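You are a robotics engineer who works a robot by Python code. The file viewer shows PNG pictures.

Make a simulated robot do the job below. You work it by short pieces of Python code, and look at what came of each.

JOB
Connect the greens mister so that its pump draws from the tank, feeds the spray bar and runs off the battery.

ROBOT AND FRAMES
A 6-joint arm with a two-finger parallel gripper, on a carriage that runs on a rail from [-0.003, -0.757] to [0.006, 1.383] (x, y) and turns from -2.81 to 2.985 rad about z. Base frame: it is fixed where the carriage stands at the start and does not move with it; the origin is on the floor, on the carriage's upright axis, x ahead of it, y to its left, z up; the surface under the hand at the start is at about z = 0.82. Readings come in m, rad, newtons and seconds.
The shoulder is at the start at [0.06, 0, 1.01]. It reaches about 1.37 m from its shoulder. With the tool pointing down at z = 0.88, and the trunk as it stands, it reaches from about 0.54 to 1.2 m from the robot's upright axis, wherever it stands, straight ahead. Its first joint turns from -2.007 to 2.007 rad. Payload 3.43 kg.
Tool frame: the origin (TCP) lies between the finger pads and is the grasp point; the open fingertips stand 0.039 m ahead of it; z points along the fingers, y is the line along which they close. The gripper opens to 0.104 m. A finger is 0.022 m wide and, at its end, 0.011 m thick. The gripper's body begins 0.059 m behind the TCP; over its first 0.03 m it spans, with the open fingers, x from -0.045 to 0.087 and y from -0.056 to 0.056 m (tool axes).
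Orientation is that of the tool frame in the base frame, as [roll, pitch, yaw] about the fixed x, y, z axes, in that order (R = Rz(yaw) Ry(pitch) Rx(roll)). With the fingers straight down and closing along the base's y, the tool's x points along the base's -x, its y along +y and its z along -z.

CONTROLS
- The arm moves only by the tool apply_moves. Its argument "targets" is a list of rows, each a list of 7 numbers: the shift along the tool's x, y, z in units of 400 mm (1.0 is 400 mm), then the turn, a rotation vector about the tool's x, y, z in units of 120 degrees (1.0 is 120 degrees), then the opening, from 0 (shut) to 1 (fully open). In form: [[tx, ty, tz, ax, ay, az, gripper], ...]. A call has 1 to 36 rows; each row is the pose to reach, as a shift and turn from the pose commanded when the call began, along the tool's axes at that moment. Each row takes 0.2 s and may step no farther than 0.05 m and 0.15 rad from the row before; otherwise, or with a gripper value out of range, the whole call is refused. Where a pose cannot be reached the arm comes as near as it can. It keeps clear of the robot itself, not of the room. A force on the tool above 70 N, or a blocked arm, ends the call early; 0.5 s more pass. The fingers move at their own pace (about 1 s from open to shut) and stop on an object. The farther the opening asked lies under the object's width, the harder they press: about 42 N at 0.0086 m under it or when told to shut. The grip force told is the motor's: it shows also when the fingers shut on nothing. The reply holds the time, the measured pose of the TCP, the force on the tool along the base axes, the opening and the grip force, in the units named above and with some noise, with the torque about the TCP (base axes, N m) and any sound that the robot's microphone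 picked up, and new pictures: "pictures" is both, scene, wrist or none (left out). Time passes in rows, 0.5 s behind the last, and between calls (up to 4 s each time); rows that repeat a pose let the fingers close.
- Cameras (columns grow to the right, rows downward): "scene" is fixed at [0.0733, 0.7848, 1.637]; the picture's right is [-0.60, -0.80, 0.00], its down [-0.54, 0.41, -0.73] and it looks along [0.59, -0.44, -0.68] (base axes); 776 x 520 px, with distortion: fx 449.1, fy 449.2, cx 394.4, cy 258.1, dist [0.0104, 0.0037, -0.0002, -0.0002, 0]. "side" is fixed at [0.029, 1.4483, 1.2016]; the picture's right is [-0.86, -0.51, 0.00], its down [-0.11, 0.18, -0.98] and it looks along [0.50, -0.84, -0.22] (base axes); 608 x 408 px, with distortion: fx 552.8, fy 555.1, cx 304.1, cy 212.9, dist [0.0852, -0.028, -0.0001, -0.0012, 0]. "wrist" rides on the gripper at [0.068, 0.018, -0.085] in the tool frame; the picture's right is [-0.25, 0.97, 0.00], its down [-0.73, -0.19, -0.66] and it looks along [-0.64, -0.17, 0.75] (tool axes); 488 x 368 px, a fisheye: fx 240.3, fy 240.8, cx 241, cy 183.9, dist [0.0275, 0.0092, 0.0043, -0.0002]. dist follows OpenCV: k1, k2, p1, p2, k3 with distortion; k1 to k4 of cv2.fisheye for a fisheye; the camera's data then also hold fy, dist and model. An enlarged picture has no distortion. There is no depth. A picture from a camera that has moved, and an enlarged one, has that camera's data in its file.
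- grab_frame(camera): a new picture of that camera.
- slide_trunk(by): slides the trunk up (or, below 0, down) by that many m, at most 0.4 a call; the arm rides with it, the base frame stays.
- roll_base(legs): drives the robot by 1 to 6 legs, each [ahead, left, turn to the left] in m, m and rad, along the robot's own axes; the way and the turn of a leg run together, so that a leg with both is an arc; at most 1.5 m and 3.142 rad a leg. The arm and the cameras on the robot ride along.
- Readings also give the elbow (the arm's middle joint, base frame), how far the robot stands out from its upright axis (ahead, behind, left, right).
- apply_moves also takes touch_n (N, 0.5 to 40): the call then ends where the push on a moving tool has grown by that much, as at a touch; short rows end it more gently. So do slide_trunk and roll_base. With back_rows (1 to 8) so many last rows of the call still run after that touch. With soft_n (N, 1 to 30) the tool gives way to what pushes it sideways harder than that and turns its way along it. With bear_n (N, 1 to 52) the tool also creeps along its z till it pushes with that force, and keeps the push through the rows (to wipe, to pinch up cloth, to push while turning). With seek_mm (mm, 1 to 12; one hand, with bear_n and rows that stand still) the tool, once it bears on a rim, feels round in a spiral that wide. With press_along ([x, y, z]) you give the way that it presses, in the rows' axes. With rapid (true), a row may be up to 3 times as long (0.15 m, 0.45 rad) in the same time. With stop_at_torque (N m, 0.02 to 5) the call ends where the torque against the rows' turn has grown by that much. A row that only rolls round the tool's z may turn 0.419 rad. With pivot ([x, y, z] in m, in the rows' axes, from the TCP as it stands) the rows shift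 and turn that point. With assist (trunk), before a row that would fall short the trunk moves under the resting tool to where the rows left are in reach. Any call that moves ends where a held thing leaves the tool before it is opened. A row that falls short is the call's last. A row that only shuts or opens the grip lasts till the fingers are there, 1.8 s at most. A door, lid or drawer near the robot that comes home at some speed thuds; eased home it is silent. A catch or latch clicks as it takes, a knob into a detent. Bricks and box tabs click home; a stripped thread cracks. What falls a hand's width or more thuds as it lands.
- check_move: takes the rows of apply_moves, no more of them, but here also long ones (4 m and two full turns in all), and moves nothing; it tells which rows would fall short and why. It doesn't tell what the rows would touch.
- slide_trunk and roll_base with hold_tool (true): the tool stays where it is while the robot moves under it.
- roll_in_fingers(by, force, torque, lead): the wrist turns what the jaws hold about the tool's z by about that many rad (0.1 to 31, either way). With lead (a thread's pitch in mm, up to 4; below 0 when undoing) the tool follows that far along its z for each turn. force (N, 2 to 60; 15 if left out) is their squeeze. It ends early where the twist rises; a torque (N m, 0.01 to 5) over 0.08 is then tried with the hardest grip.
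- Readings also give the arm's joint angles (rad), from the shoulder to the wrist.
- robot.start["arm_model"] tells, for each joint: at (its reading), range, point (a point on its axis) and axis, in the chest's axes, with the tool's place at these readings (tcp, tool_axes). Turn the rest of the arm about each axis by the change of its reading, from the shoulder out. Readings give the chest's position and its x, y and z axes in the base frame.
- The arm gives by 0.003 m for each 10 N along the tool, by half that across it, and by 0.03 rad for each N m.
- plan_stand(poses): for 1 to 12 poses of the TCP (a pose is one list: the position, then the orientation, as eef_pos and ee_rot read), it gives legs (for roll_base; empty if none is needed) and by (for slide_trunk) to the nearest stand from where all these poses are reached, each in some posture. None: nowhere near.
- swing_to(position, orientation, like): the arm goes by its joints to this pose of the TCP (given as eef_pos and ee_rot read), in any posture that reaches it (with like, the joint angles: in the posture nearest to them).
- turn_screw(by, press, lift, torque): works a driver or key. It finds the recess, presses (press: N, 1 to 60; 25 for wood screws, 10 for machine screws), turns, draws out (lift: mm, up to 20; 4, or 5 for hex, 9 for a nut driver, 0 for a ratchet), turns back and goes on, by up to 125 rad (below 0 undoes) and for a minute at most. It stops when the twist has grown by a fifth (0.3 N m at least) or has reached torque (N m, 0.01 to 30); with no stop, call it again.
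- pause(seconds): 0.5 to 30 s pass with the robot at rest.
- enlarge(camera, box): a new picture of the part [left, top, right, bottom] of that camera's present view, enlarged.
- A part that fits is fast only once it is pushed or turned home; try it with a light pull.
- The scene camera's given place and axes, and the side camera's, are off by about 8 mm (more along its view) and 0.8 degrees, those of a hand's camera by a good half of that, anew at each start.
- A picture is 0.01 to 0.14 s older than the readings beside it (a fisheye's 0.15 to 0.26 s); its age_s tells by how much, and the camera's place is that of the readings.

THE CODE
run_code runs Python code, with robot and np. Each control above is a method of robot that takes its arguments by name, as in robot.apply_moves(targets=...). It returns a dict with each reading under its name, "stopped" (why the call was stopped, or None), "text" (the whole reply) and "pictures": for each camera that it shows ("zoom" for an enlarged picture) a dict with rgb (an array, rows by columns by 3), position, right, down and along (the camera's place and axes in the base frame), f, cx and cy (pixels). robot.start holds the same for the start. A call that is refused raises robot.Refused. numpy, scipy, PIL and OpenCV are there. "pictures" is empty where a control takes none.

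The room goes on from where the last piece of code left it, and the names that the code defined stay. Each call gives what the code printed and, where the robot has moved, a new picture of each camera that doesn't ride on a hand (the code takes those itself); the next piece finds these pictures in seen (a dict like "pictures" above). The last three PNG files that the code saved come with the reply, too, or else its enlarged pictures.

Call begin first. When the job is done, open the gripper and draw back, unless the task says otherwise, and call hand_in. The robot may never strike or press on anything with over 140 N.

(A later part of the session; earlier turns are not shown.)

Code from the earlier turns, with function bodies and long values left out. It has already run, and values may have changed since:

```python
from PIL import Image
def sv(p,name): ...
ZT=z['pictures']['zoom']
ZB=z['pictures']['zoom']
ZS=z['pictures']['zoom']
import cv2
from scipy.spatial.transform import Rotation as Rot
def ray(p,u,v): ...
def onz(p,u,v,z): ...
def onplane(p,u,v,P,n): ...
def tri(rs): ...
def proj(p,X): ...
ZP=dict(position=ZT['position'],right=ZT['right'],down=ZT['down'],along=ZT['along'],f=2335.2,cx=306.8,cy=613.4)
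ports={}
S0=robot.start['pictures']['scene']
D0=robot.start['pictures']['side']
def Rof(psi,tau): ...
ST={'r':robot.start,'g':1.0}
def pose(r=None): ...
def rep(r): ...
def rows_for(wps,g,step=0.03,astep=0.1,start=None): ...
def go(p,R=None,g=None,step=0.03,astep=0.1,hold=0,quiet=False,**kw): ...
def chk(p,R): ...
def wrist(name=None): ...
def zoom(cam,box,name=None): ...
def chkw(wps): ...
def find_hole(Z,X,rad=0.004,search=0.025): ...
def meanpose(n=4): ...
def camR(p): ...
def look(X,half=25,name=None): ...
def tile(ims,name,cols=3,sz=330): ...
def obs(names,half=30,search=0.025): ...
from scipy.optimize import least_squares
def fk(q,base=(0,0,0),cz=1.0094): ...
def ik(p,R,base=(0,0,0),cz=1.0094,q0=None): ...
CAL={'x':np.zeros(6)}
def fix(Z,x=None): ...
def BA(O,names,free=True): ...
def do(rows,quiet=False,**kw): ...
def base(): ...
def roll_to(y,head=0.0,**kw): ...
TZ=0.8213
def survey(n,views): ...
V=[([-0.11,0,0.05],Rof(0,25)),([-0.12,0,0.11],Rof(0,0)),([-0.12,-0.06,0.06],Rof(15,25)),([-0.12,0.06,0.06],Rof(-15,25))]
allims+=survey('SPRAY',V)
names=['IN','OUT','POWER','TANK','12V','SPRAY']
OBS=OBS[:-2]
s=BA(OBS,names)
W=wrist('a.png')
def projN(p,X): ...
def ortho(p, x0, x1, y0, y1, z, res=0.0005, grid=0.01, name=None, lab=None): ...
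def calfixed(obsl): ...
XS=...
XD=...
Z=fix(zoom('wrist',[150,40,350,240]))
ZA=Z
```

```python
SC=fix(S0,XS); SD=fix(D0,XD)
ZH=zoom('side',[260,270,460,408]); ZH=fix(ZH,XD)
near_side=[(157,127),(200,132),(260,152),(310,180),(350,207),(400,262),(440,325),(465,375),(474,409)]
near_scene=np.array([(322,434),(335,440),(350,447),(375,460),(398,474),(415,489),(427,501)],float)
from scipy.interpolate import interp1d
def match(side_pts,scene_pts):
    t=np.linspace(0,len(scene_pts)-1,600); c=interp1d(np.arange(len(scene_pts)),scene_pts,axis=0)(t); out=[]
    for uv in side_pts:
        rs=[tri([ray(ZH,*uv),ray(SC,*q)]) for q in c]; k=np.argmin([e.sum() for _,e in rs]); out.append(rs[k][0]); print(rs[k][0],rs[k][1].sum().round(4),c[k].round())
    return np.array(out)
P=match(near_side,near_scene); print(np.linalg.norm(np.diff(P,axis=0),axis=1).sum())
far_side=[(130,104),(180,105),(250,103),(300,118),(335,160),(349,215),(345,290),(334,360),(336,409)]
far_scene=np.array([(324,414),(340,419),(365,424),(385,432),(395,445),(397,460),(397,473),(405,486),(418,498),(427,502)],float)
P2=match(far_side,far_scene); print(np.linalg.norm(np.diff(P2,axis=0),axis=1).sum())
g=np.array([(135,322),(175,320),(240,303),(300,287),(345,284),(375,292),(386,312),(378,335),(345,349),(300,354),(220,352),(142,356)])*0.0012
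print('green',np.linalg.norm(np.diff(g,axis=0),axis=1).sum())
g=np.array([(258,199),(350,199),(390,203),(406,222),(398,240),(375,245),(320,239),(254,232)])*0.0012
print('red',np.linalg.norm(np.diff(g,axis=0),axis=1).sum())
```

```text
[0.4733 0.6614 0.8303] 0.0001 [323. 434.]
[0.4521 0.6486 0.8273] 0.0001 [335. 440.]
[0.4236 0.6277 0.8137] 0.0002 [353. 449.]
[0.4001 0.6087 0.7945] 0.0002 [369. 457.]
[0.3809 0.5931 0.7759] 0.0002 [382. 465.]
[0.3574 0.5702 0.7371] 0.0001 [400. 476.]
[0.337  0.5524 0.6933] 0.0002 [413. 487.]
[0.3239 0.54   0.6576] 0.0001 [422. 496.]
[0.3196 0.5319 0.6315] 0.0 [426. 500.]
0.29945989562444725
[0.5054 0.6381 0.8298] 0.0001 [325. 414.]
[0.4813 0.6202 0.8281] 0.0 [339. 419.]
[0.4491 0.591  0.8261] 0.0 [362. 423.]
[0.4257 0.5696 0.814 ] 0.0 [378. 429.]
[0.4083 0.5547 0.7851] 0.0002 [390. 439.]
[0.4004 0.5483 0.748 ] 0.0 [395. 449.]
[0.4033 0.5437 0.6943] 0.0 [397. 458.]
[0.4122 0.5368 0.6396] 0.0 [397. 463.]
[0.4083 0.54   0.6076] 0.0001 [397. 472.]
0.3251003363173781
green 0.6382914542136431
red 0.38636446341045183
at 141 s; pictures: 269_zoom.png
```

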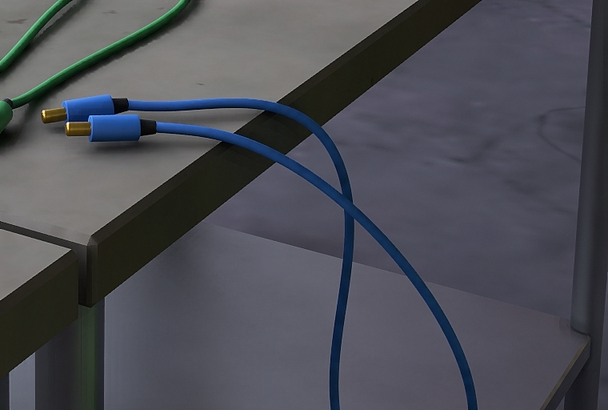

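```python
def colmask(im,col):
    h=cv2.cvtColor(im,cv2.COLOR_RGB2HSV).astype(int); H,S,V=h[...,0],h[...,1],h[...,2]
    if col=='green': return (H>50)&(H<80)&(S>70)&(V>60)
    if col=='blue': return (H>98)&(H<120)&(S>90)&(V>70)
    if col=='red': return ((H<8)|(H>170))&(S>80)&(V>60)
def locate(Z,guess,col,rad,psi0,name=None):
    res=0.0002; hw=0.04; x1,y1=guess[0]+hw,guess[1]+hw
    im=ortho(Z,guess[0]-hw,x1,guess[1]-hw,y1,TZ+rad,res=res)
    m=colmask(im,col).astype(np.uint8); m=cv2.morphologyEx(m,cv2.MORPH_CLOSE,np.ones((7,7),np.uint8))
    k=int(rad*1.3/res)|1; mo=cv2.morphologyEx(m,cv2.MORPH_OPEN,cv2.getStructuringElement(cv2.MORPH_ELLIPSE,(k,k)))
    n,lab,st,cen=cv2.connectedComponentsWithStats(mo)
    i=1+np.argmin(np.linalg.norm(cen[1:]-hw/res,axis=1))
    n2,lab2=cv2.connectedComponents(m); j=lab2[int(cen[i][1]),int(cen[i][0])]
    mm=(lab2==j)&(cv2.dilate((lab==i).astype(np.uint8),np.ones((17,17),np.uint8))>0)
    rr,cc=np.nonzero(mm); P=np.c_[x1-rr*res,y1-cc*res]; c=P.mean(0)
    w,v=np.linalg.eigh(np.cov(P.T)); a=v[:,1]
    if a@[np.cos(np.radians(psi0)),np.sin(np.radians(psi0))]<0: a=-a
    for it in range(3):
        b=np.array([-a[1],a[0]]); s_=(P-c)@a; t=(P-c)@b; ss=np.arange(-0.008,0.0081,0.001)
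        lo=np.array([t[abs(s_-q)<0.0005].min() for q in ss]); hi=np.array([t[abs(s_-q)<0.0005].max() for q in ss])
        k1,k0=np.polyfit(ss,(lo+hi)/2,1); c=c+b*k0; a=a+b*k1; a/=np.linalg.norm(a)
    b=np.array([-a[1],a[0]]); s_=(P-c)@a; t=(P-c)@b; wd=np.median(hi-lo)
    e=(abs(t)>wd*0.40); f_,r_=np.mean([s_[e&(t>0)].max(),s_[e&(t<0)].max()]),np.mean([s_[e&(t>0)].min(),s_[e&(t<0)].min()])
    c=c+a*(f_+r_)/2; Lb=f_-r_
    px=lambda q:(int(round((y1-q[1])/res)),int(round((x1-q[0])/res)))
    im=im.copy()
    cv2.polylines(im,[np.array([px(c+a*Lb/2*i_+b*wd/2*j_) for i_,j_ in [(1,1),(1,-1),(-1,-1),(-1,1)]])],True,(255,0,255),1)
    cv2.line(im,px(c-a*0.03),px(c+a*0.035),(255,0,255),1)
    for d in (0.010,0.012,0.014): cv2.line(im,px(c+a*(Lb/2+d)+b*0.006),px(c+a*(Lb/2+d)+b*0.009),(255,255,0),1)
    psi=np.degrees(np.arctan2(a[1],a[0])); print('plug',c,'psi %.1f len %.4f dia %.4f'%(psi,Lb,wd))
    if name: Image.fromarray(im).save(name)
    return np.r_[c,TZ+rad],psi,im
def shot(X,half=45):
    W=fix(wrist()); u,v=proj(W,np.array(X))
    return fix(zoom('wrist',[max(0,u-half),max(0,v-half),min(488,u+half),min(368,v+half)]))
c1,psi1,im1=locate(ZA,(0.6065,0.7115),'green',0.0077,102)
r=go([0.606,0.70,0.95],Rof(50,0),quiet=True)
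r=go([0.606,0.735,0.90],Rof(102,0),hold=3)
Z=shot(c1,60); c2,psi2,im2=locate(Z,c1,'green',0.0077,102)
tile([im1,im2,Z['rgb']],'a.png',sz=400)
```

```text
plug [0.6068 0.7112] psi 101.3 len 0.0288 dia 0.0162
t 146.0 stop None p [0.6069 0.735  0.9014] rot [-179.9    0.2  -77.9] F [0.2, 0.1, -0.7] gap 0.1038 gf 0.1 q [-0.201, 0.133, 0.0, 1.99, 0.003, 1.016, -1.583]
plug [0.6066 0.7133] psi 101.2 len 0.0299 dia 0.0153
at 146 s; pictures: scene, side, a.png
```

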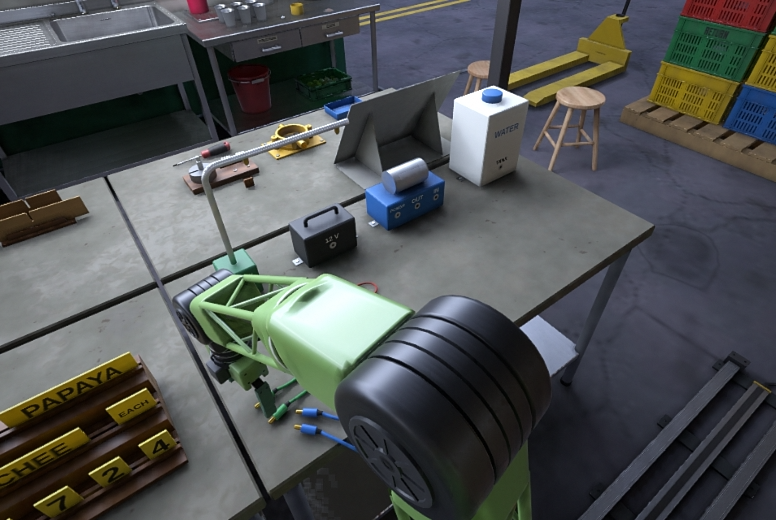

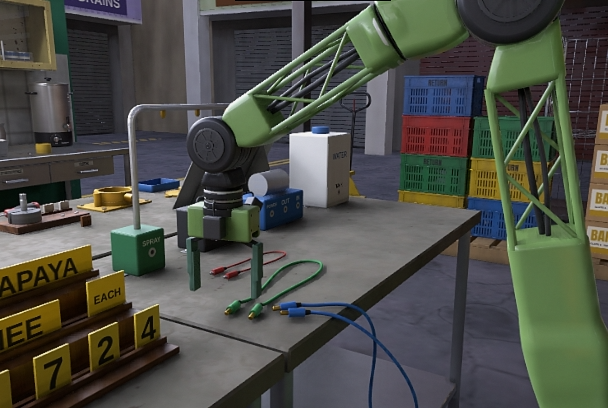

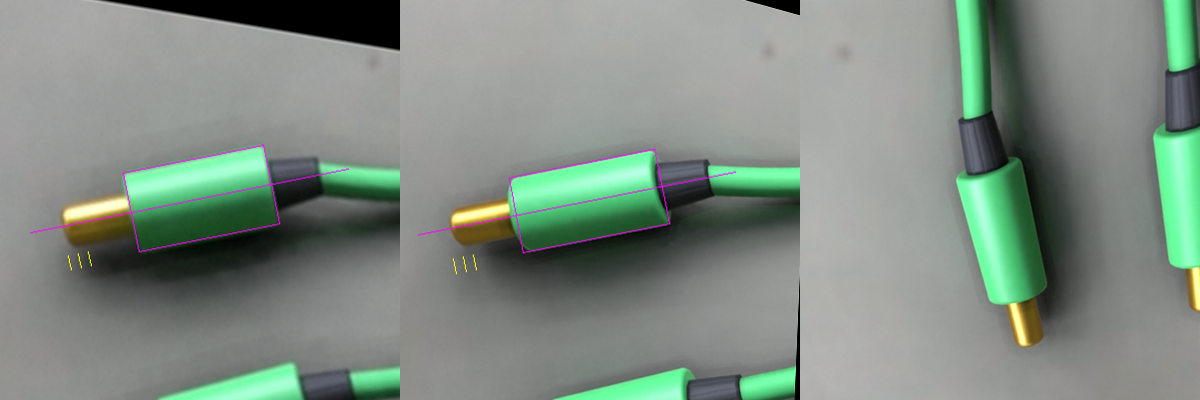

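```python
GM=0.1037
def fine(p,R,tol=0.0004,n=3,**kw):
    for i in range(n):
        pp,RR=pose()
        if np.linalg.norm(pp-p)<tol and Rot.from_matrix(RR.T@R).magnitude()<0.004: break
        r=go(p,R,hold=1,quiet=True,**kw)
        if r['stopped'] or r['short']: break
    pp,RR=pose(); print('fine err mm',((pp-p)*1000).round(1),'deg',np.degrees(Rot.from_matrix(RR@R.T).as_rotvec()).round(2),'F',ST['r']['force'])
def grasp_pose(c,psi,tau,gap,back,clear):
    R=Rof(psi,tau); a=np.array([np.cos(np.radians(psi)),np.sin(np.radians(psi)),0])
    corner=np.array([c[0],c[1],TZ+clear])-a*back
    return corner-R@np.array([0.0115,0,0.018+0.2*gap]),R
c=np.array([0.6067,0.7117,TZ+0.0075]); psi=101.2; tau=27
pg,Rg=grasp_pose(c,psi,tau,0.015,0.009,0.0012)
print(pg,ik(pg,Rg,base(),0.64))
r=go(pg+[0,0,0.05],Rg,g=0.03/GM,hold=4,quiet=True)
r=go(pg+[0,0,0.016],Rg,quiet=True,step=0.015); fine(pg+[0,0,0.016],Rg)
r=go(pg+[0,0,0.0035],Rg,step=0.003,touch_n=4)
Z=shot(c,50); sv(Z,'a.png')
u,v=proj(SD,c); z=zoom('side',[u-50,v-45,u+50,v+22],'b.png')
```

```text
[0.6083 0.7036 0.8464] (array([ 0.02,  0.21,  0.  ,  2.08,  0.54,  1.03, -2.12]), 0.0)
fine err mm [ 0.6 -0.3 -0.2] deg [-0.41  0.21 -0.01] F [-0.2, 0.3, -0.3]
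t 151.7 stop None p [0.608  0.7039 0.8514] rot [-179.9   27.2  -79. ] F [0.3, 0.4, 0.4] gap 0.0297 gf 0.0 q [0.03, 0.202, 0.0, 2.08, 0.543, 1.04, -2.117]
at 152 s; pictures: scene, side, a.png, b.png
```

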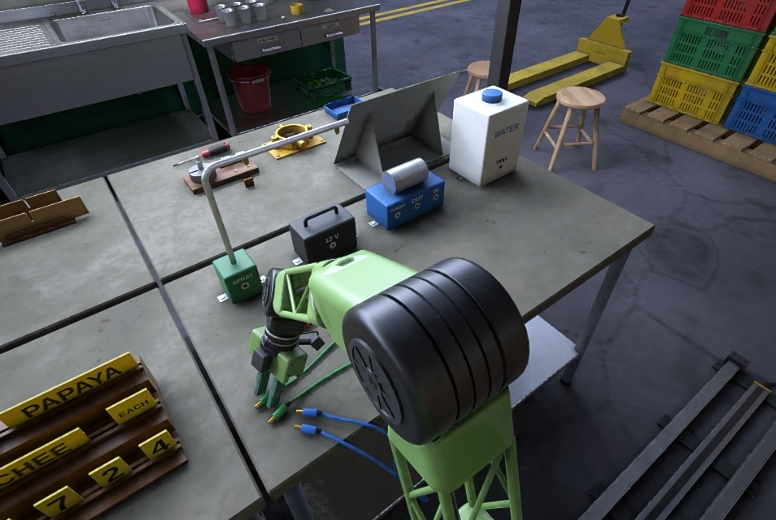

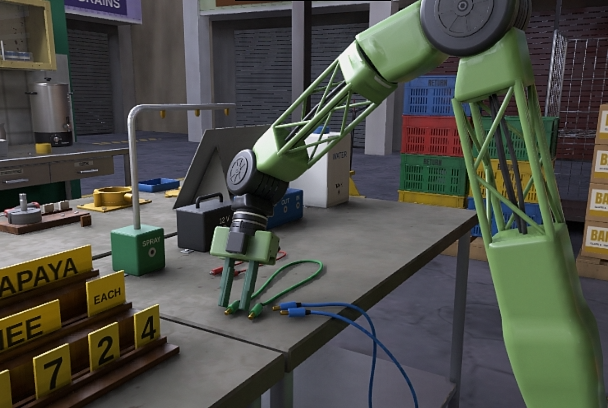

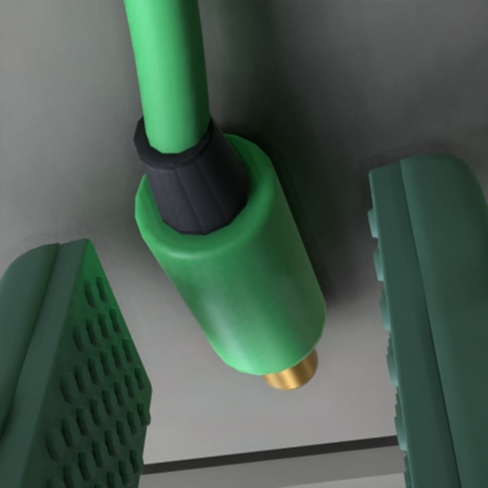

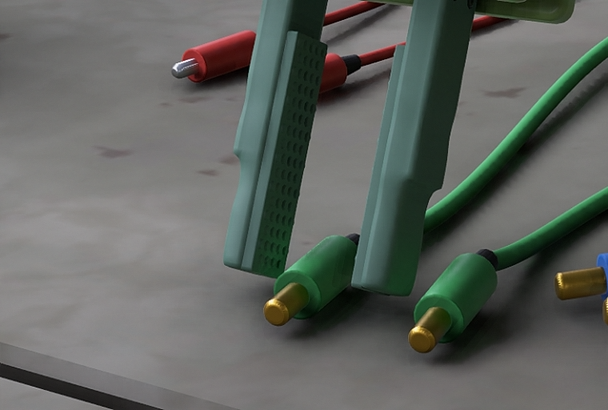

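```python
def setg(g,n=1,**kw): return do([[0,0,0,0,0,0,float(g)]]*n,True,**kw)
r=setg(0.021/GM,2)
r=go(pg+[0,0,0.0008],Rg,step=0.001,touch_n=3,hold=1); fine(pg+[0,0,0.0008],Rg,tol=0.0005,n=1)
r=setg(0.0,3); rep(r)
pG,RG=pose(); a=np.array([np.cos(np.radians(psi)),np.sin(np.radians(psi)),0])
HOLD=dict(c=RG.T@(c-pG),a=RG.T@a); print(HOLD)
Zg=shot(c,50); sv(Zg,'a.png'); Zg0=Zg
u,v=proj(SD,c); z=zoom('side',[u-50,v-45,u+50,v+22],'b.png')
```

```text
t 154.3 stop stopped in row 6: the force on the tool changed by as much as was asked; the commanded pose now lies on the row's line, as far along as the tool got p [0.6072 0.7032 0.8469] rot [-179.9   27.2  -78.4] F [0.4, 1.2, 0.1] gap 0.0207 gf 0.1 q [0.03, 0.206, 0.0, 2.082, 0.543, 1.037, -2.128]
fine err mm [-1.5  0.1  0.4] deg [ 0.12 -0.11 -0.11] F [-0.4, 0.1, -0.4]
t 156.0 stop None p [0.607  0.7036 0.8474] rot [-179.7   27.1  -78.8] F [0.5, -0.2, 0.2] gap 0.0151 gf 41.8 q [0.028, 0.206, 0.0, 2.082, 0.545, 1.035, -2.119]
{'c': array([ 0.0013, -0.0012,  0.0202]), 'a': array([-0.8902,  0.0018,  0.4556])}
at 156 s; pictures: scene, side, a.png, b.png
```

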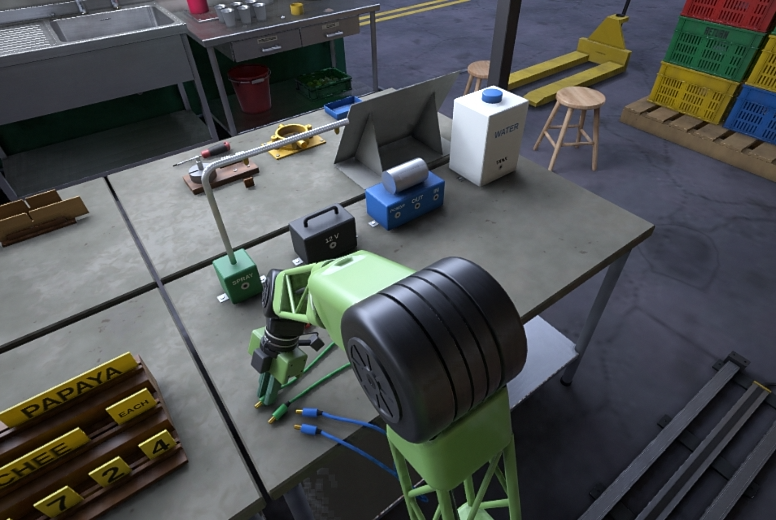

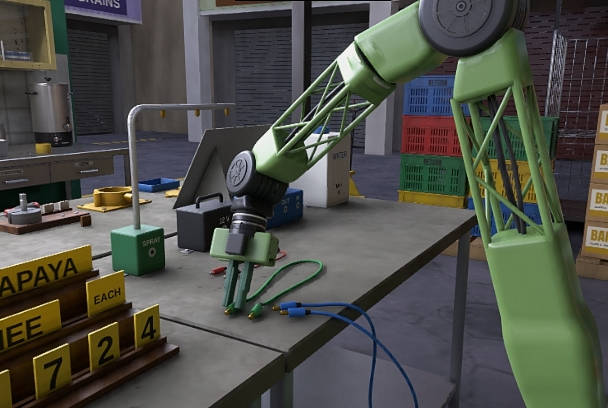

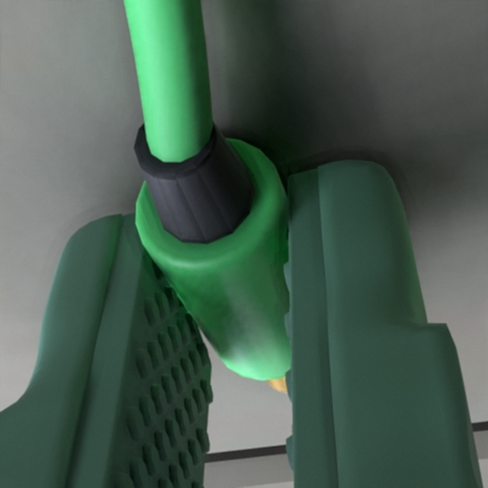

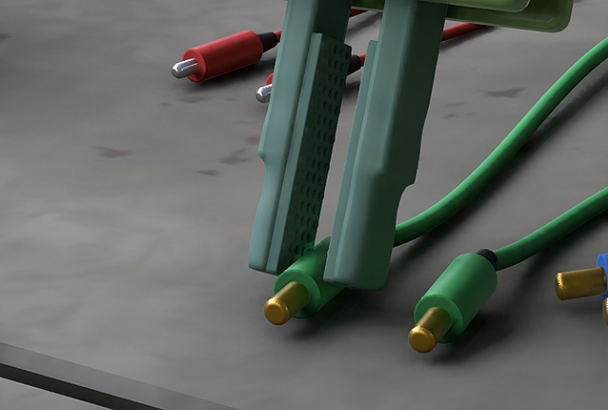

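```python
def intool(c_t): 
    p,R=pose(); return p+R@c_t
r=go(pG+[0,0,0.03],RG,step=0.01,quiet=True)
r=go([0.62,0.67,0.94],Rof(70,27),step=0.02,astep=0.07,quiet=True)
r=go([0.66,0.60,0.96],Rof(0,27),step=0.02,astep=0.07,hold=2)
Z=shot(intool(HOLD['c']),50); sv(Z,'a.png')
u,v=proj(SD,intool(np.array([0,0,-0.06]))); z=zoom('side',[u-90,v-70,u+90,v+70],'b.png')
```

```text
t 163.5 stop None p [0.6605 0.6025 0.9593] rot [-179.7   27.   180. ] F [-0.4, 0.1, -1.0] gap 0.0151 gf 41.9 q [0.042, 0.038, 0.0, 2.026, 0.026, 0.609, -0.059]
at 165 s; pictures: scene, side, a.png, b.png
```

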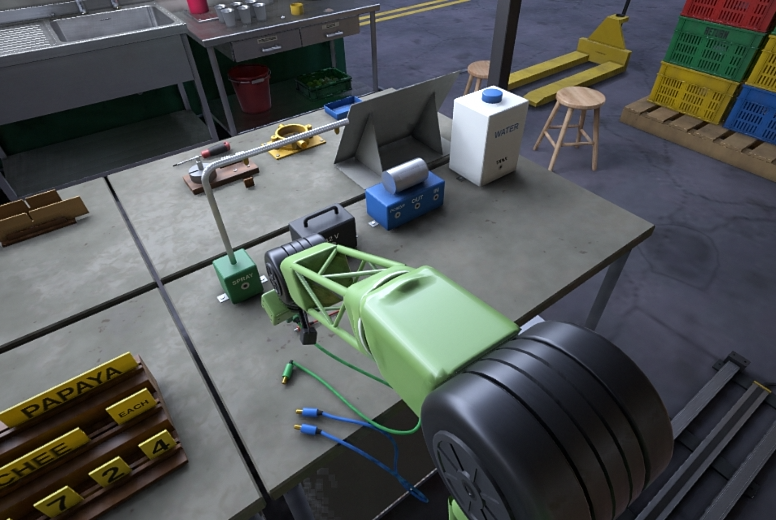

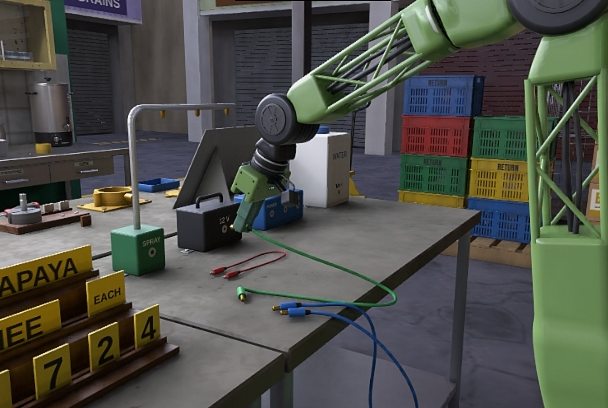

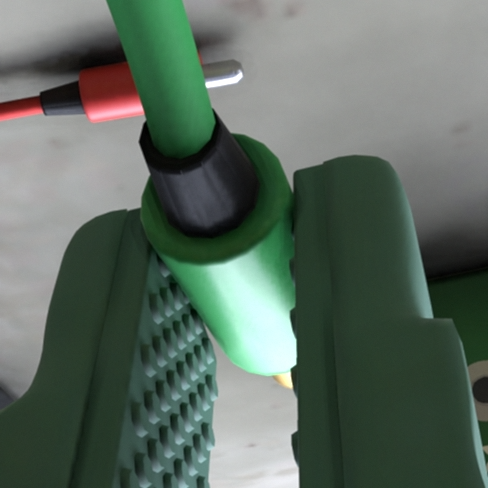

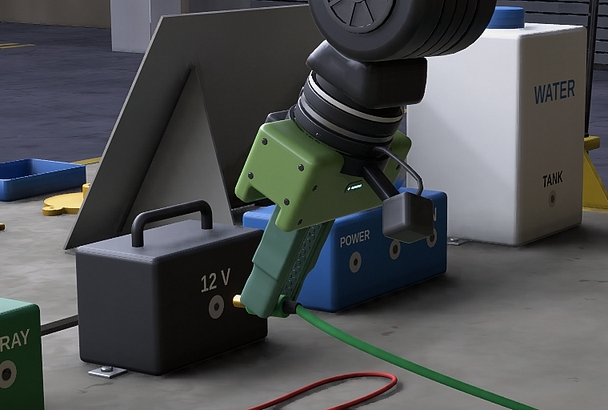

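```python
r=go([0.74,0.56,0.95],Rof(0,27),step=0.02,quiet=True)
r=roll_to(0.30)
```

```text
t 171.2 stop None p [0.7408 0.2418 0.9497] rot [-179.9   26.9 -179.6] F [-0.8, -0.2, -0.5] gap 0.0151 gf 41.7 q [0.108, 0.162, 0.0, 1.892, 0.082, 0.625, -0.164]
base [-0.0007  0.3038  0.005 ]
at 171 s; pictures: scene, side
```

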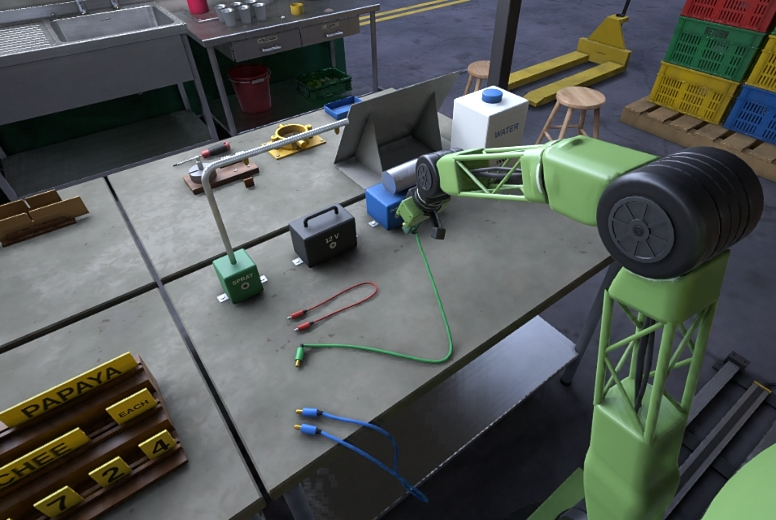

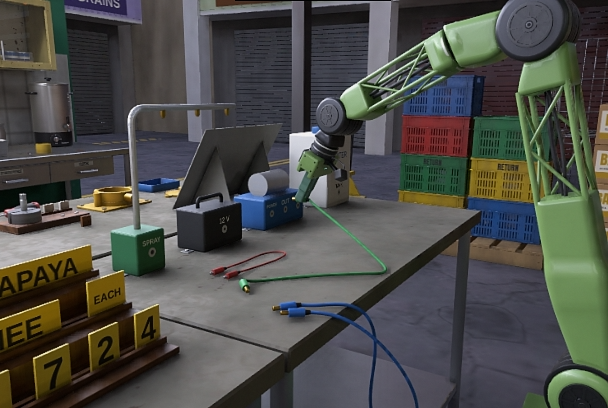

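```python
z=zoom('scene',[260,310,380,390],'a.png'); z=zoom('side',[200,240,320,320],'b.png')
```

```text
at 174 s; pictures: a.png, b.png
```

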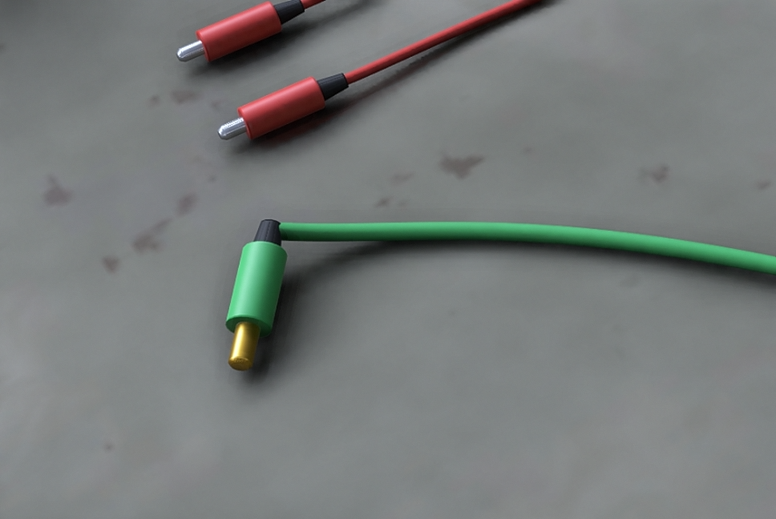

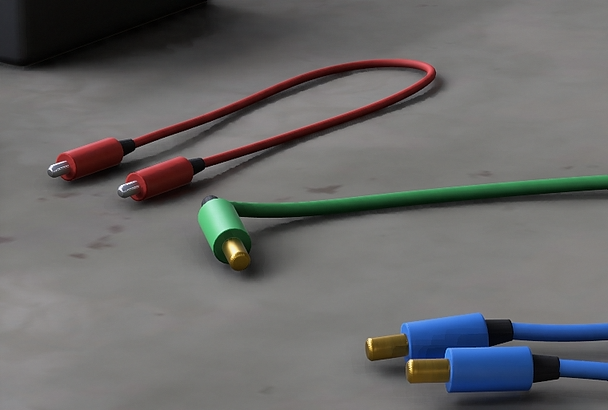

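```python
r=go([0.76,0.28,0.94],Rof(0,27),step=0.02,quiet=True)
r=roll_to(-0.21)
HOLD['c'][1]=0.0; HOLD['a'][1]=0; HOLD['a']/=np.linalg.norm(HOLD['a'])
HOLD['tip']=HOLD['c']+HOLD['a']*0.028
def ins_pose(n,d,off=(0,0,0),psi=0):
    tau=np.degrees(np.arctan2(HOLD['a'][2],-HOLD['a'][0])); R=Rof(psi,tau)
    return ports[n]+np.array(off)-np.array([d,0,0])-R@HOLD['tip'],R
p,R=ins_pose('TANK',0.04); r=go(p,R,step=0.015,hold=2); fine(p,R)
Z=shot(intool(HOLD['c']),50); sv(Z,'a.png')
u,v=proj(SD,intool(np.array([0,0,-0.03]))); z=zoom('side',[u-60,v-50,u+60,v+40],'b.png')
```

```text
t 178.3 stop None p [ 0.7573 -0.2282  0.938 ] rot [179.9  26.8 179.8] F [0.2, 0.9, -0.2] gap 0.0151 gf 41.9 q [0.04, 0.188, 0.0, 1.881, 0.028, 0.604, -0.052]
base [ 0.     -0.2077  0.005 ]
t 180.0 stop None p [ 0.8015 -0.2303  0.8853] rot [-179.9   27.2  179.9] F [0.3, -0.4, 0.0] gap 0.0151 gf 42.2 q [0.038, 0.281, 0.0, 1.871, 0.023, 0.515, -0.049]
fine err mm [-0.7 -0.8  0.1] deg [ 0.08  0.29 -0.22] F [0.6, -0.2, -0.5]
at 184 s; pictures: scene, side, a.png, b.png
```

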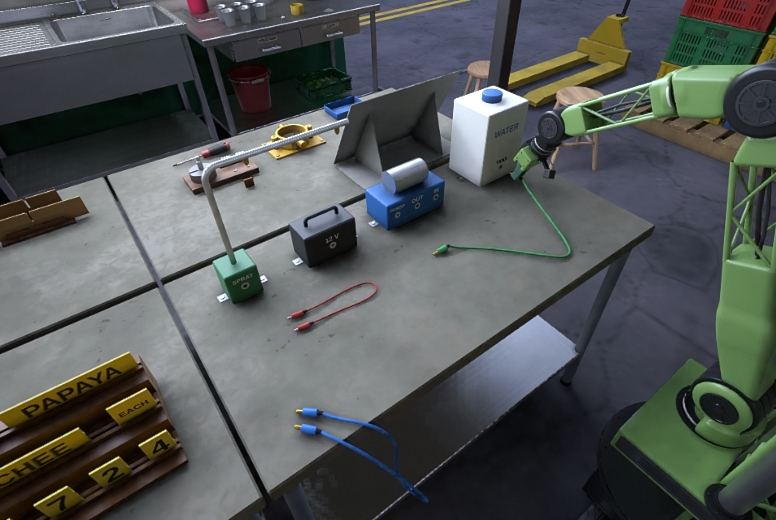

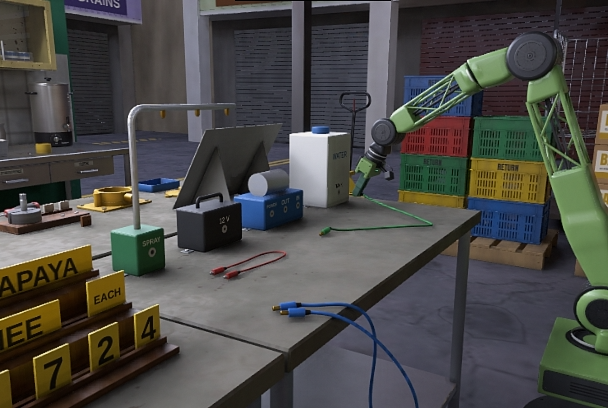

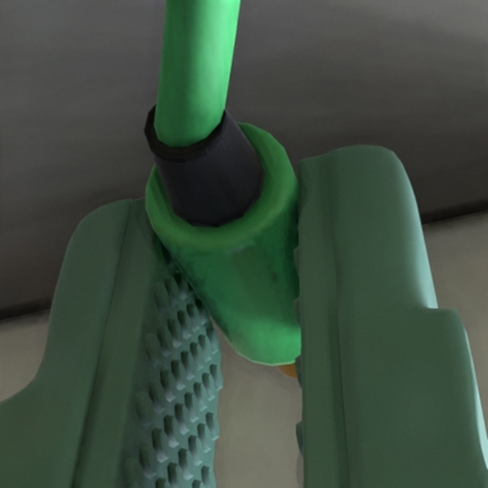

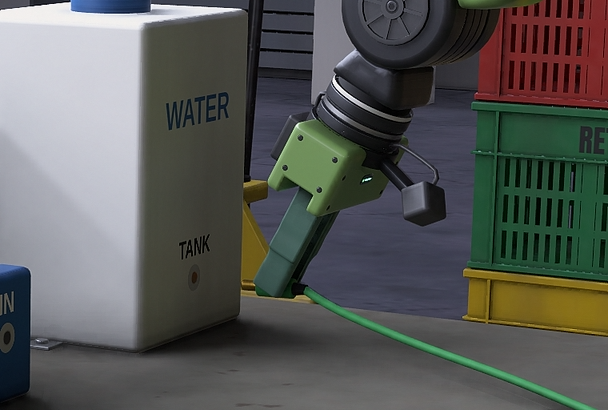

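```python
def circ(C,a,r,n=40):
    b=np.cross(a,[0,0.3,1.]); b/=np.linalg.norm(b); c=np.cross(a,b); t=np.linspace(0,2*np.pi,n)
    return C+r*(np.outer(np.cos(t),b)+np.outer(np.sin(t),c))
def overlay(Z,n=None,name=None,up=1):
    p,R=pose(); im=np.asarray(Z['rgb']).astype(np.uint8).copy(); c=p+R@HOLD['c']; a=R@HOLD['a']
    if up!=1: im=cv2.resize(im,None,fx=up,fy=up,interpolation=cv2.INTER_CUBIC)
    rb,rp,hl,pl=HOLD.get('dims',(0.0075,0.004,0.014,0.014))
    L=[(c-a*hl,rb,(255,0,255)),(c+a*hl,rb,(255,0,255)),(c+a*(hl+pl),rp,(255,255,0))]
    for C,r_,col in L:
        u,v=projN(Z,circ(C,a,r_)); cv2.polylines(im,[np.int32(np.c_[(u+.5)*up-.5,(v+.5)*up-.5]*16)],True,col,1,cv2.LINE_AA,4)
    if n:
        for r_ in (rp+0.0005,0.0105):
            u,v=projN(Z,circ(ports[n],np.array([1.,0,0]),r_)); cv2.polylines(im,[np.int32(np.c_[(u+.5)*up-.5,(v+.5)*up-.5]*16)],True,(255,0,0),1,cv2.LINE_AA,4)
    if name: Image.fromarray(im).save(name)
    return im
def fixedshot(cam,X,half=22):
    C,x=(SC,XS) if cam=='scene' else (SD,XD); u,v=proj(C,np.array(X))
    return fix(zoom(cam,[u-half*1.5,v-half,u+half*1.5,v+half]),x)
def cropat(Z,X,hw=90):
    u,v=proj(Z,X); u=int(u);v=int(v); Q=dict(Z); u0=max(0,u-hw); v0=max(0,v-hw)
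    Q['rgb']=Z['rgb'][v0:v0+2*hw,u0:u0+2*hw]; Q['cx']=Z['cx']-u0; Q['cy']=Z['cy']-v0; return Q
def views3(n,name='a.png'):
    X=intool(HOLD['tip']); ims=[overlay(shot(intool(HOLD['c']),50),n)]
    for cam in ('scene','side'):
        Q=cropat(fixedshot(cam,X),X,80); ims.append(overlay(Q,n,up=3))
    tile(ims,name,sz=480)
p,R=ins_pose('TANK',0.004); r=go(p,R,step=0.005,touch_n=4,hold=1); fine(p,R)
views3('TANK')
u,v=proj(SD,intool(np.array([0,0,-0.03]))); z=zoom('side',[u-60,v-50,u+60,v+40],'b.png')
```

```text
t 187.4 stop None p [ 0.8402 -0.2311  0.883 ] rot [-179.7   27.4 -179.6] F [0.1, 0.6, -0.2] gap 0.0151 gf 41.6 q [0.04, 0.33, 0.0, 1.796, 0.03, 0.541, -0.061]
fine err mm [-0.5  0.3 -0.3] deg [-0.03 -0.23 -0.22] F [-0.3, 0.3, -0.8]
at 192 s; pictures: scene, side, a.png, b.png
```

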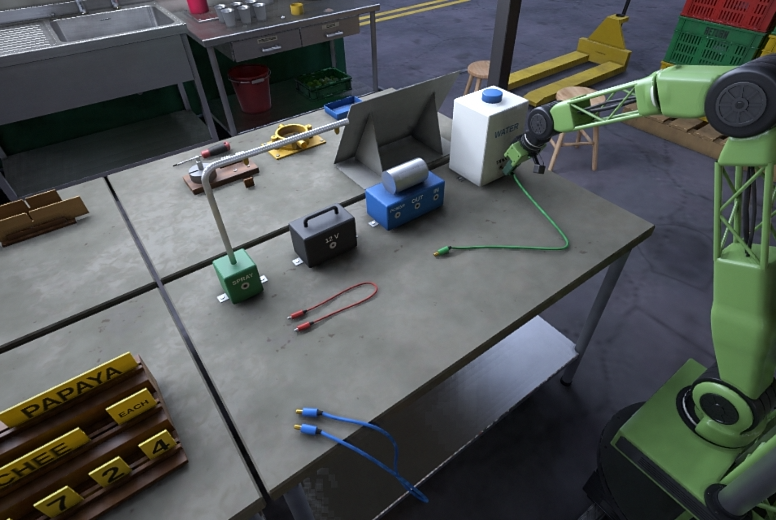

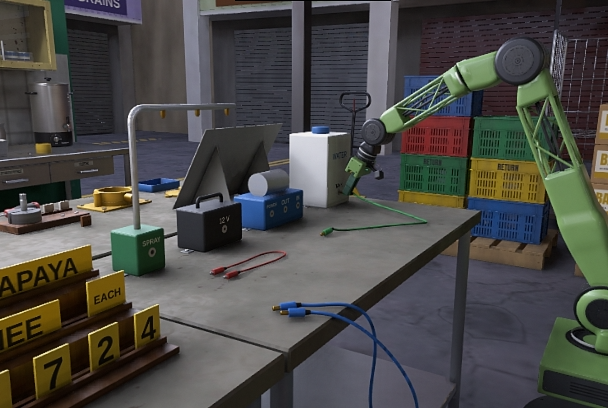

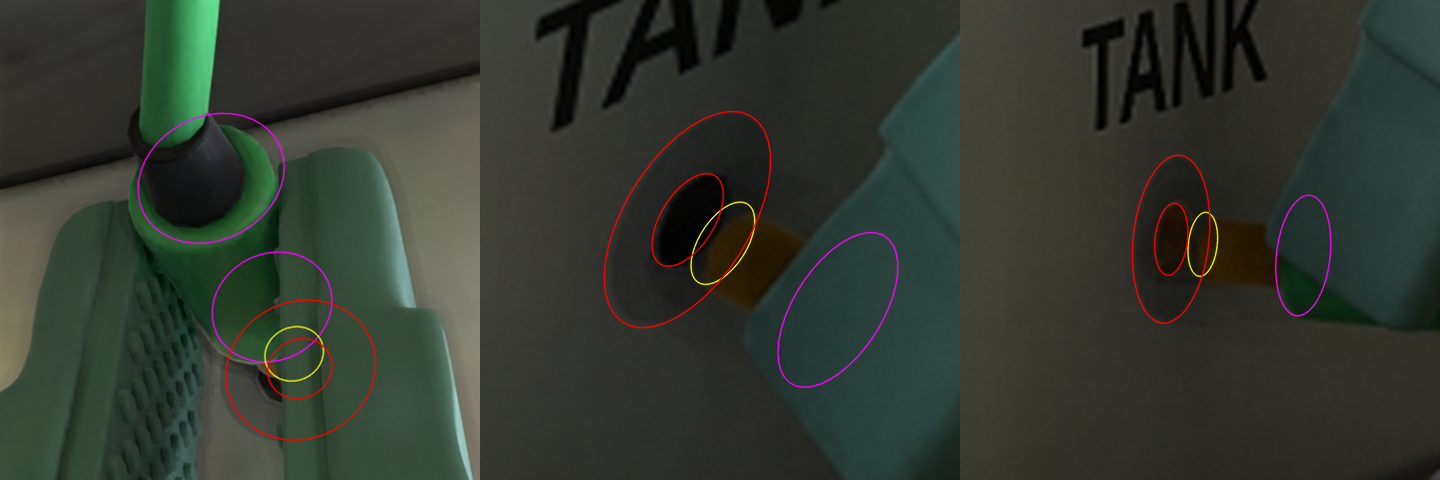

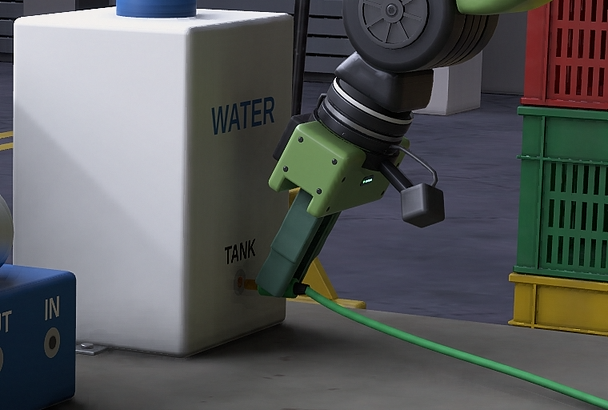

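```python
def depth(n):
    t=intool(HOLD['tip'])-ports[n]; return (t*1000).round(1)
off=np.array([0,-0.0002,0.0006])
p,R=ins_pose('TANK',0.004,off); fine(p,R,tol=0.0003); print(depth('TANK'))
p,R=ins_pose('TANK',-0.008,off); r=go(p,R,step=0.001,touch_n=6); print(r['text']); print(depth('TANK'))
views3('TANK')
```

```text
fine err mm [ 0.7 -0.1  1.2] deg [-0.18 -0.17 -0.47] F [0.5, -0.4, 0.0]
[-3.3 -0.7  1.9]
t 197.7 stop stopped in row 9: the force on the tool changed by as much as was asked; the commanded pose now lies on the row's line, as far along as the tool got p [ 0.8446 -0.2295  0.8847] rot [-179.8   27.1 -179.9] F [-2.4, -2.0, -1.1] gap 0.0151 gf 41.6 q [0.037, 0.337, 0.0, 1.782, 0.021, 0.55, -0.047]
clock: 197.7
eef_pos: [0.8446, -0.2295, 0.8847]
ee_rot: [-3.138, 0.473, -3.139]
force: [-2.4, -2.0, -1.1]
torque: [-0.04, 0.02, -0.11]
finger_gap: 0.0151
gripper_force: 41.6
joint angles: [0.037, 0.337, 0.0, 1.782, 0.021, 0.55, -0.047]
elbow: [0.3284, -0.2159, 1.2762]
joints allow a turn about the tool's z of: [2.967, -2.967]
trunk travel left (down, up): [-0.255, 0.735]
robot x, y, heading: [0.0001, -0.2081, 0.005]
stands out: [0.866, 0.249, 1.822, 0.78]
chest position: [-0.0015, -0.2077, 0.6395]
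chest axes: [[1.0, 0.005, 0.0001], [-0.005, 1.0, 0.0001], [-0.0001, -0.0001, 1.0]]
stopped in row 9: the force on the tool changed by as much as was asked; the commanded pose now lies on the row's line, as far along as the tool got
[ 1.4  0.5 -0.2]
at 198 s; pictures: scene, side, a.png
```

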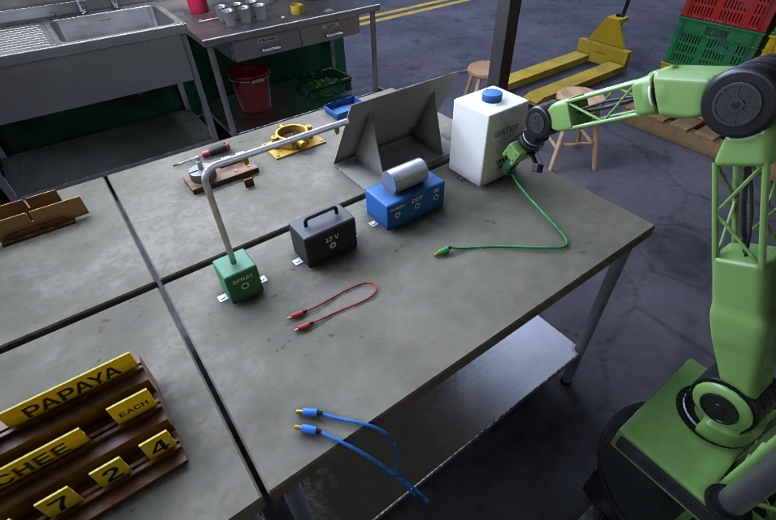

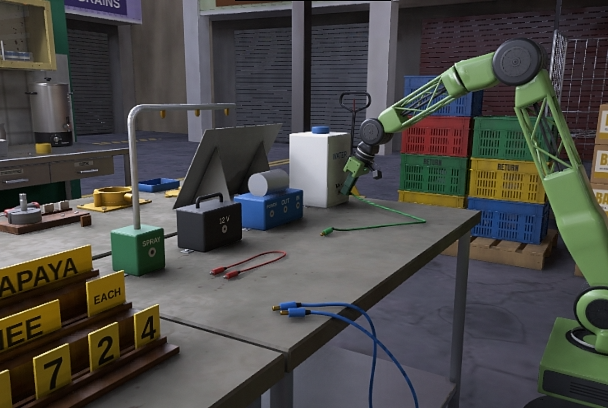

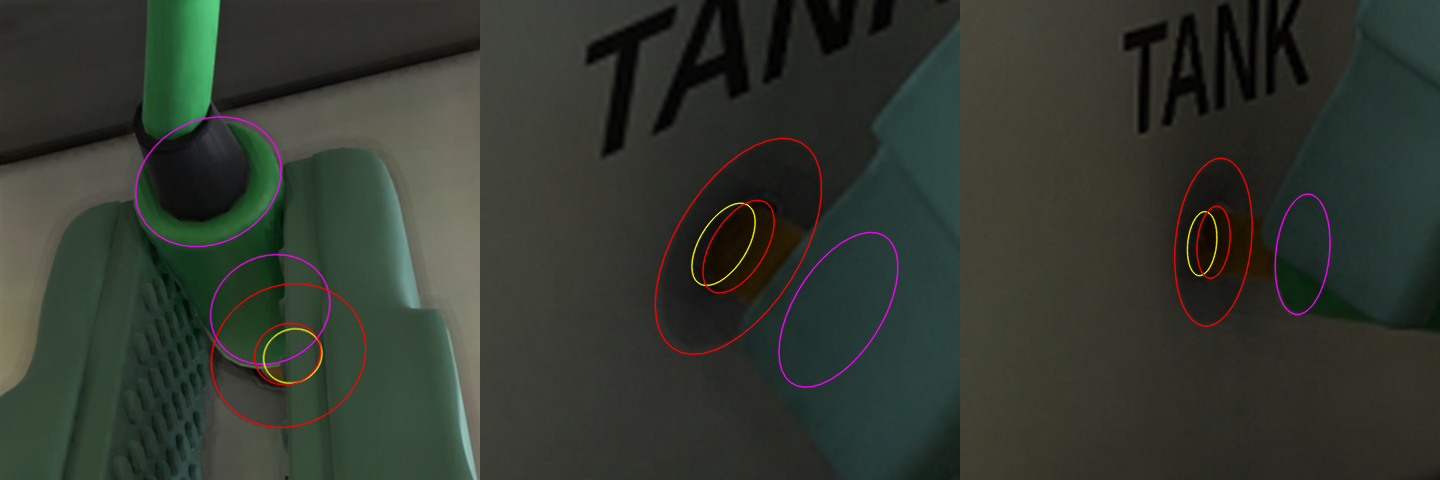

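```python
def axis_t(): return [float(x) for x in pose()[1].T@np.array([1.,0,0])]
r=do([[0,0,0,0,0,0,0.0]]*10,bear_n=12,seek_mm=3,press_along=axis_t()); print(r['text']); print(depth('TANK'))
views3('TANK')
```

```text
t 201.1 stop stopped in row 10: it sank and bears again, or is held from two sides; the commanded pose is now the measured one p [ 0.8551 -0.229   0.8856] rot [-179.6   25.4 -179.3] F [-1.0, -0.9, -0.2] gap 0.0151 gf 41.7 q [0.038, 0.354, 0.0, 1.745, 0.023, 0.597, -0.059]
clock: 201.1
eef_pos: [0.8551, -0.229, 0.8856]
ee_rot: [-3.134, 0.444, -3.13]
force: [-1.0, -0.9, -0.2]
mean force: [-5.85, -1.68, -1.05]
torque: [-0.04, 0.01, -0.06]
finger_gap: 0.0151
gripper_force: 41.7
joint angles: [0.038, 0.354, 0.0, 1.745, 0.023, 0.597, -0.059]
elbow: [0.3414, -0.217, 1.273]
joints allow a turn about the tool's z of: [2.967, -2.967]
the tool went since the first touch: [0.009, -0.0011, 0.0004]
trunk travel left (down, up): [-0.255, 0.735]
robot x, y, heading: [0.0001, -0.2081, 0.005]
stands out: [0.875, 0.249, 1.822, 0.78]
chest position: [-0.0014, -0.2077, 0.6395]
chest axes: [[1.0, 0.0051, 0.0], [-0.0051, 1.0, 0.0], [0.0, 0.0, 1.0]]
stopped in row 10: it sank and bears again, or is held from two sides; the commanded pose is now the measured one
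[11.3  1.2 -0.4]
at 201 s; pictures: scene, side, a.png
```

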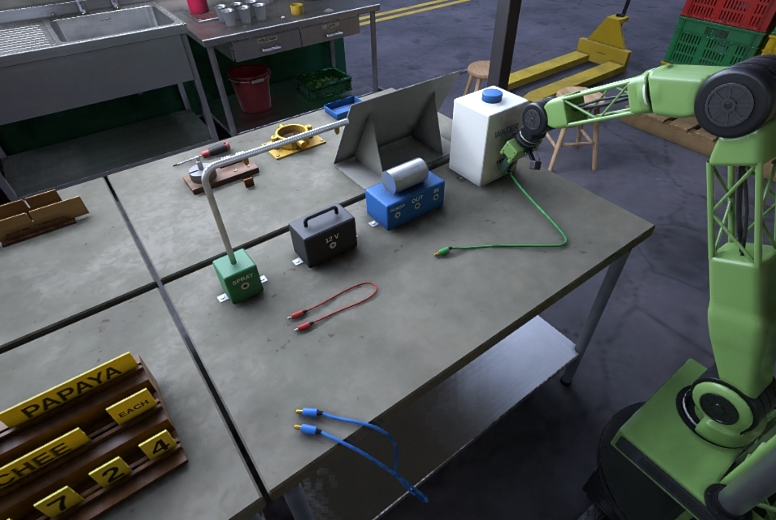

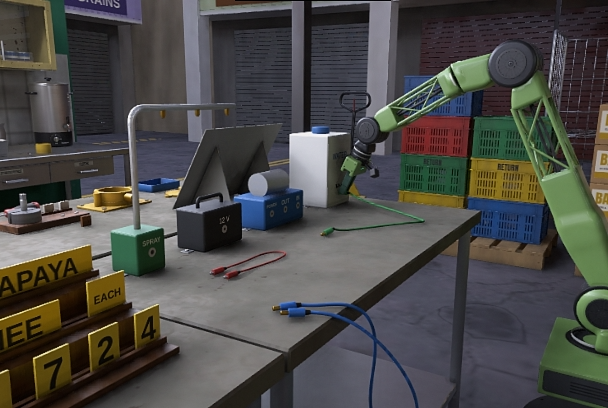

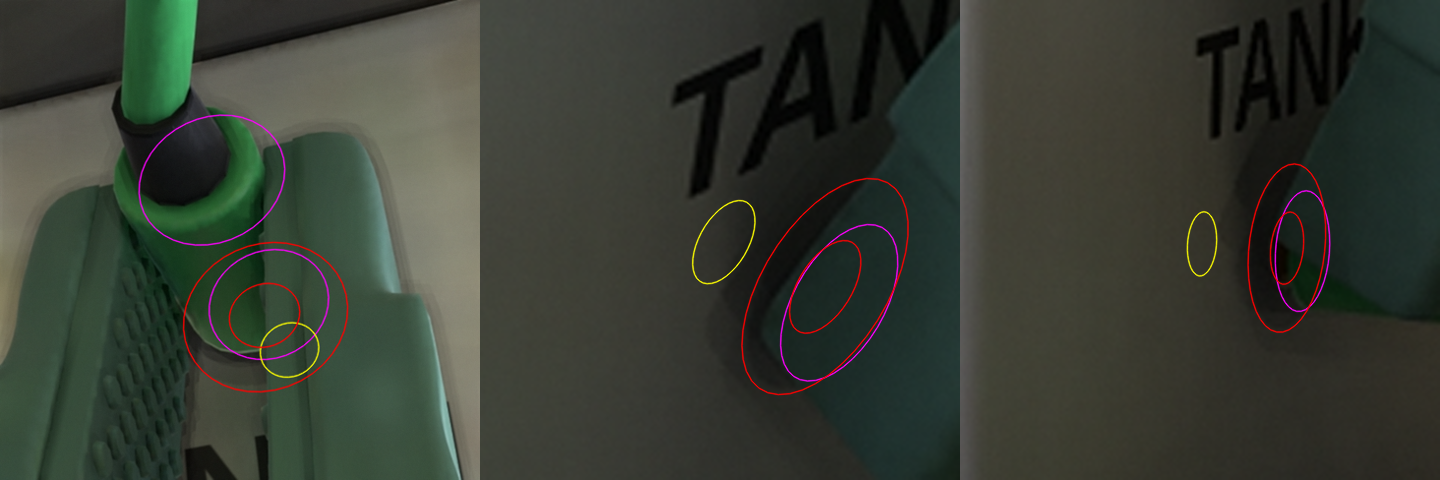

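```python
r=robot.pause(seconds=1); ST['r']=r; rep(r); print(r['text']); print(depth('TANK'))
views3('TANK','b.png')
d0=depth('TANK')
p,R=ins_pose('TANK',-d0[0]/1000,(0,d0[1]/1000-0.0005,d0[2]/1000)); r=go(p,R,step=0.001,astep=0.01,touch_n=10,hold=2); print(depth('TANK'))
p0,R0=pose()
r=go(p0+[0.008,0,0],R0,step=0.0006,touch_n=22); print(r['text']); print(depth('TANK'))
r=robot.pause(seconds=0.5); ST['r']=r; rep(r); print(depth('TANK'))
views3('TANK')
```

```text
t 202.2 stop None p [ 0.8551 -0.229   0.8856] rot [-179.6   25.4 -179.3] F [-1.2, 0.4, 0.0] gap 0.0151 gf 42.1 q [0.038, 0.354, 0.0, 1.745, 0.023, 0.599, -0.061]
clock: 202.2
eef_pos: [0.8551, -0.229, 0.8856]
ee_rot: [-3.134, 0.443, -3.129]
force: [-1.2, 0.4, 0.0]
mean force: [-0.25, 0.09, -0.34]
torque: [0.02, 0.0, -0.02]
finger_gap: 0.0151
gripper_force: 42.1
joint angles: [0.038, 0.354, 0.0, 1.745, 0.023, 0.599, -0.061]
elbow: [0.3414, -0.217, 1.273]
trunk travel left (down, up): [-0.255, 0.735]
robot x, y, heading: [0.0001, -0.2081, 0.005]
stands out: [0.875, 0.249, 1.822, 0.78]
chest position: [-0.0014, -0.2077, 0.6395]
chest axes: [[1.0, 0.005, 0.0], [-0.005, 1.0, 0.0], [0.0, 0.0, 1.0]]
[11.3  1.2 -0.4]
t 203.6 stop None p [ 0.8539 -0.231   0.8838] rot [ 179.9   27.4 -180. ] F [-1.1, 0.1, -0.2] gap 0.0151 gf 41.8 q [0.04, 0.347, 0.0, 1.768, 0.04, 0.548, -0.068]
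[10.7 -0.9 -1. ]
['heard: snap']
t 206.7 stop None p [ 0.8576 -0.2301  0.8844] rot [ 179.7   26.9 -179.8] F [-13.5, 2.0, -1.2] gap 0.0151 gf 41.6 q [0.04, 0.354, 0.0, 1.752, 0.038, 0.567, -0.065]
clock: 206.7
eef_pos: [0.8576, -0.2301, 0.8844]
ee_rot: [3.137, 0.469, -3.138]
force: [-13.5, 2.0, -1.2]
torque: [0.01, 0.32, -0.01]
finger_gap: 0.0151
gripper_force: 41.6
joint angles: [0.04, 0.354, 0.0, 1.752, 0.038, 0.567, -0.065]
elbow: [0.3423, -0.2202, 1.2727]
joints allow a turn about the tool's z of: [2.967, -2.967]
trunk travel left (down, up): [-0.255, 0.735]
robot x, y, heading: [0.0001, -0.2081, 0.005]
stands out: [0.878, 0.249, 1.822, 0.78]
chest position: [-0.0016, -0.2077, 0.6394]
chest axes: [[1.0, 0.005, 0.0003], [-0.005, 1.0, 0.0], [-0.0003, 0.0, 1.0]]
heard: snap
[14.3  0.2 -0.7]
t 207.2 stop None p [ 0.8576 -0.2301  0.8844] rot [ 179.7   26.8 -179.8] F [-11.8, 1.9, -2.6] gap 0.0151 gf 41.8 q [0.04, 0.354, 0.0, 1.752, 0.038, 0.569, -0.065]
[14.2  0.2 -0.7]
at 207 s; pictures: scene, side, b.png, a.png
```

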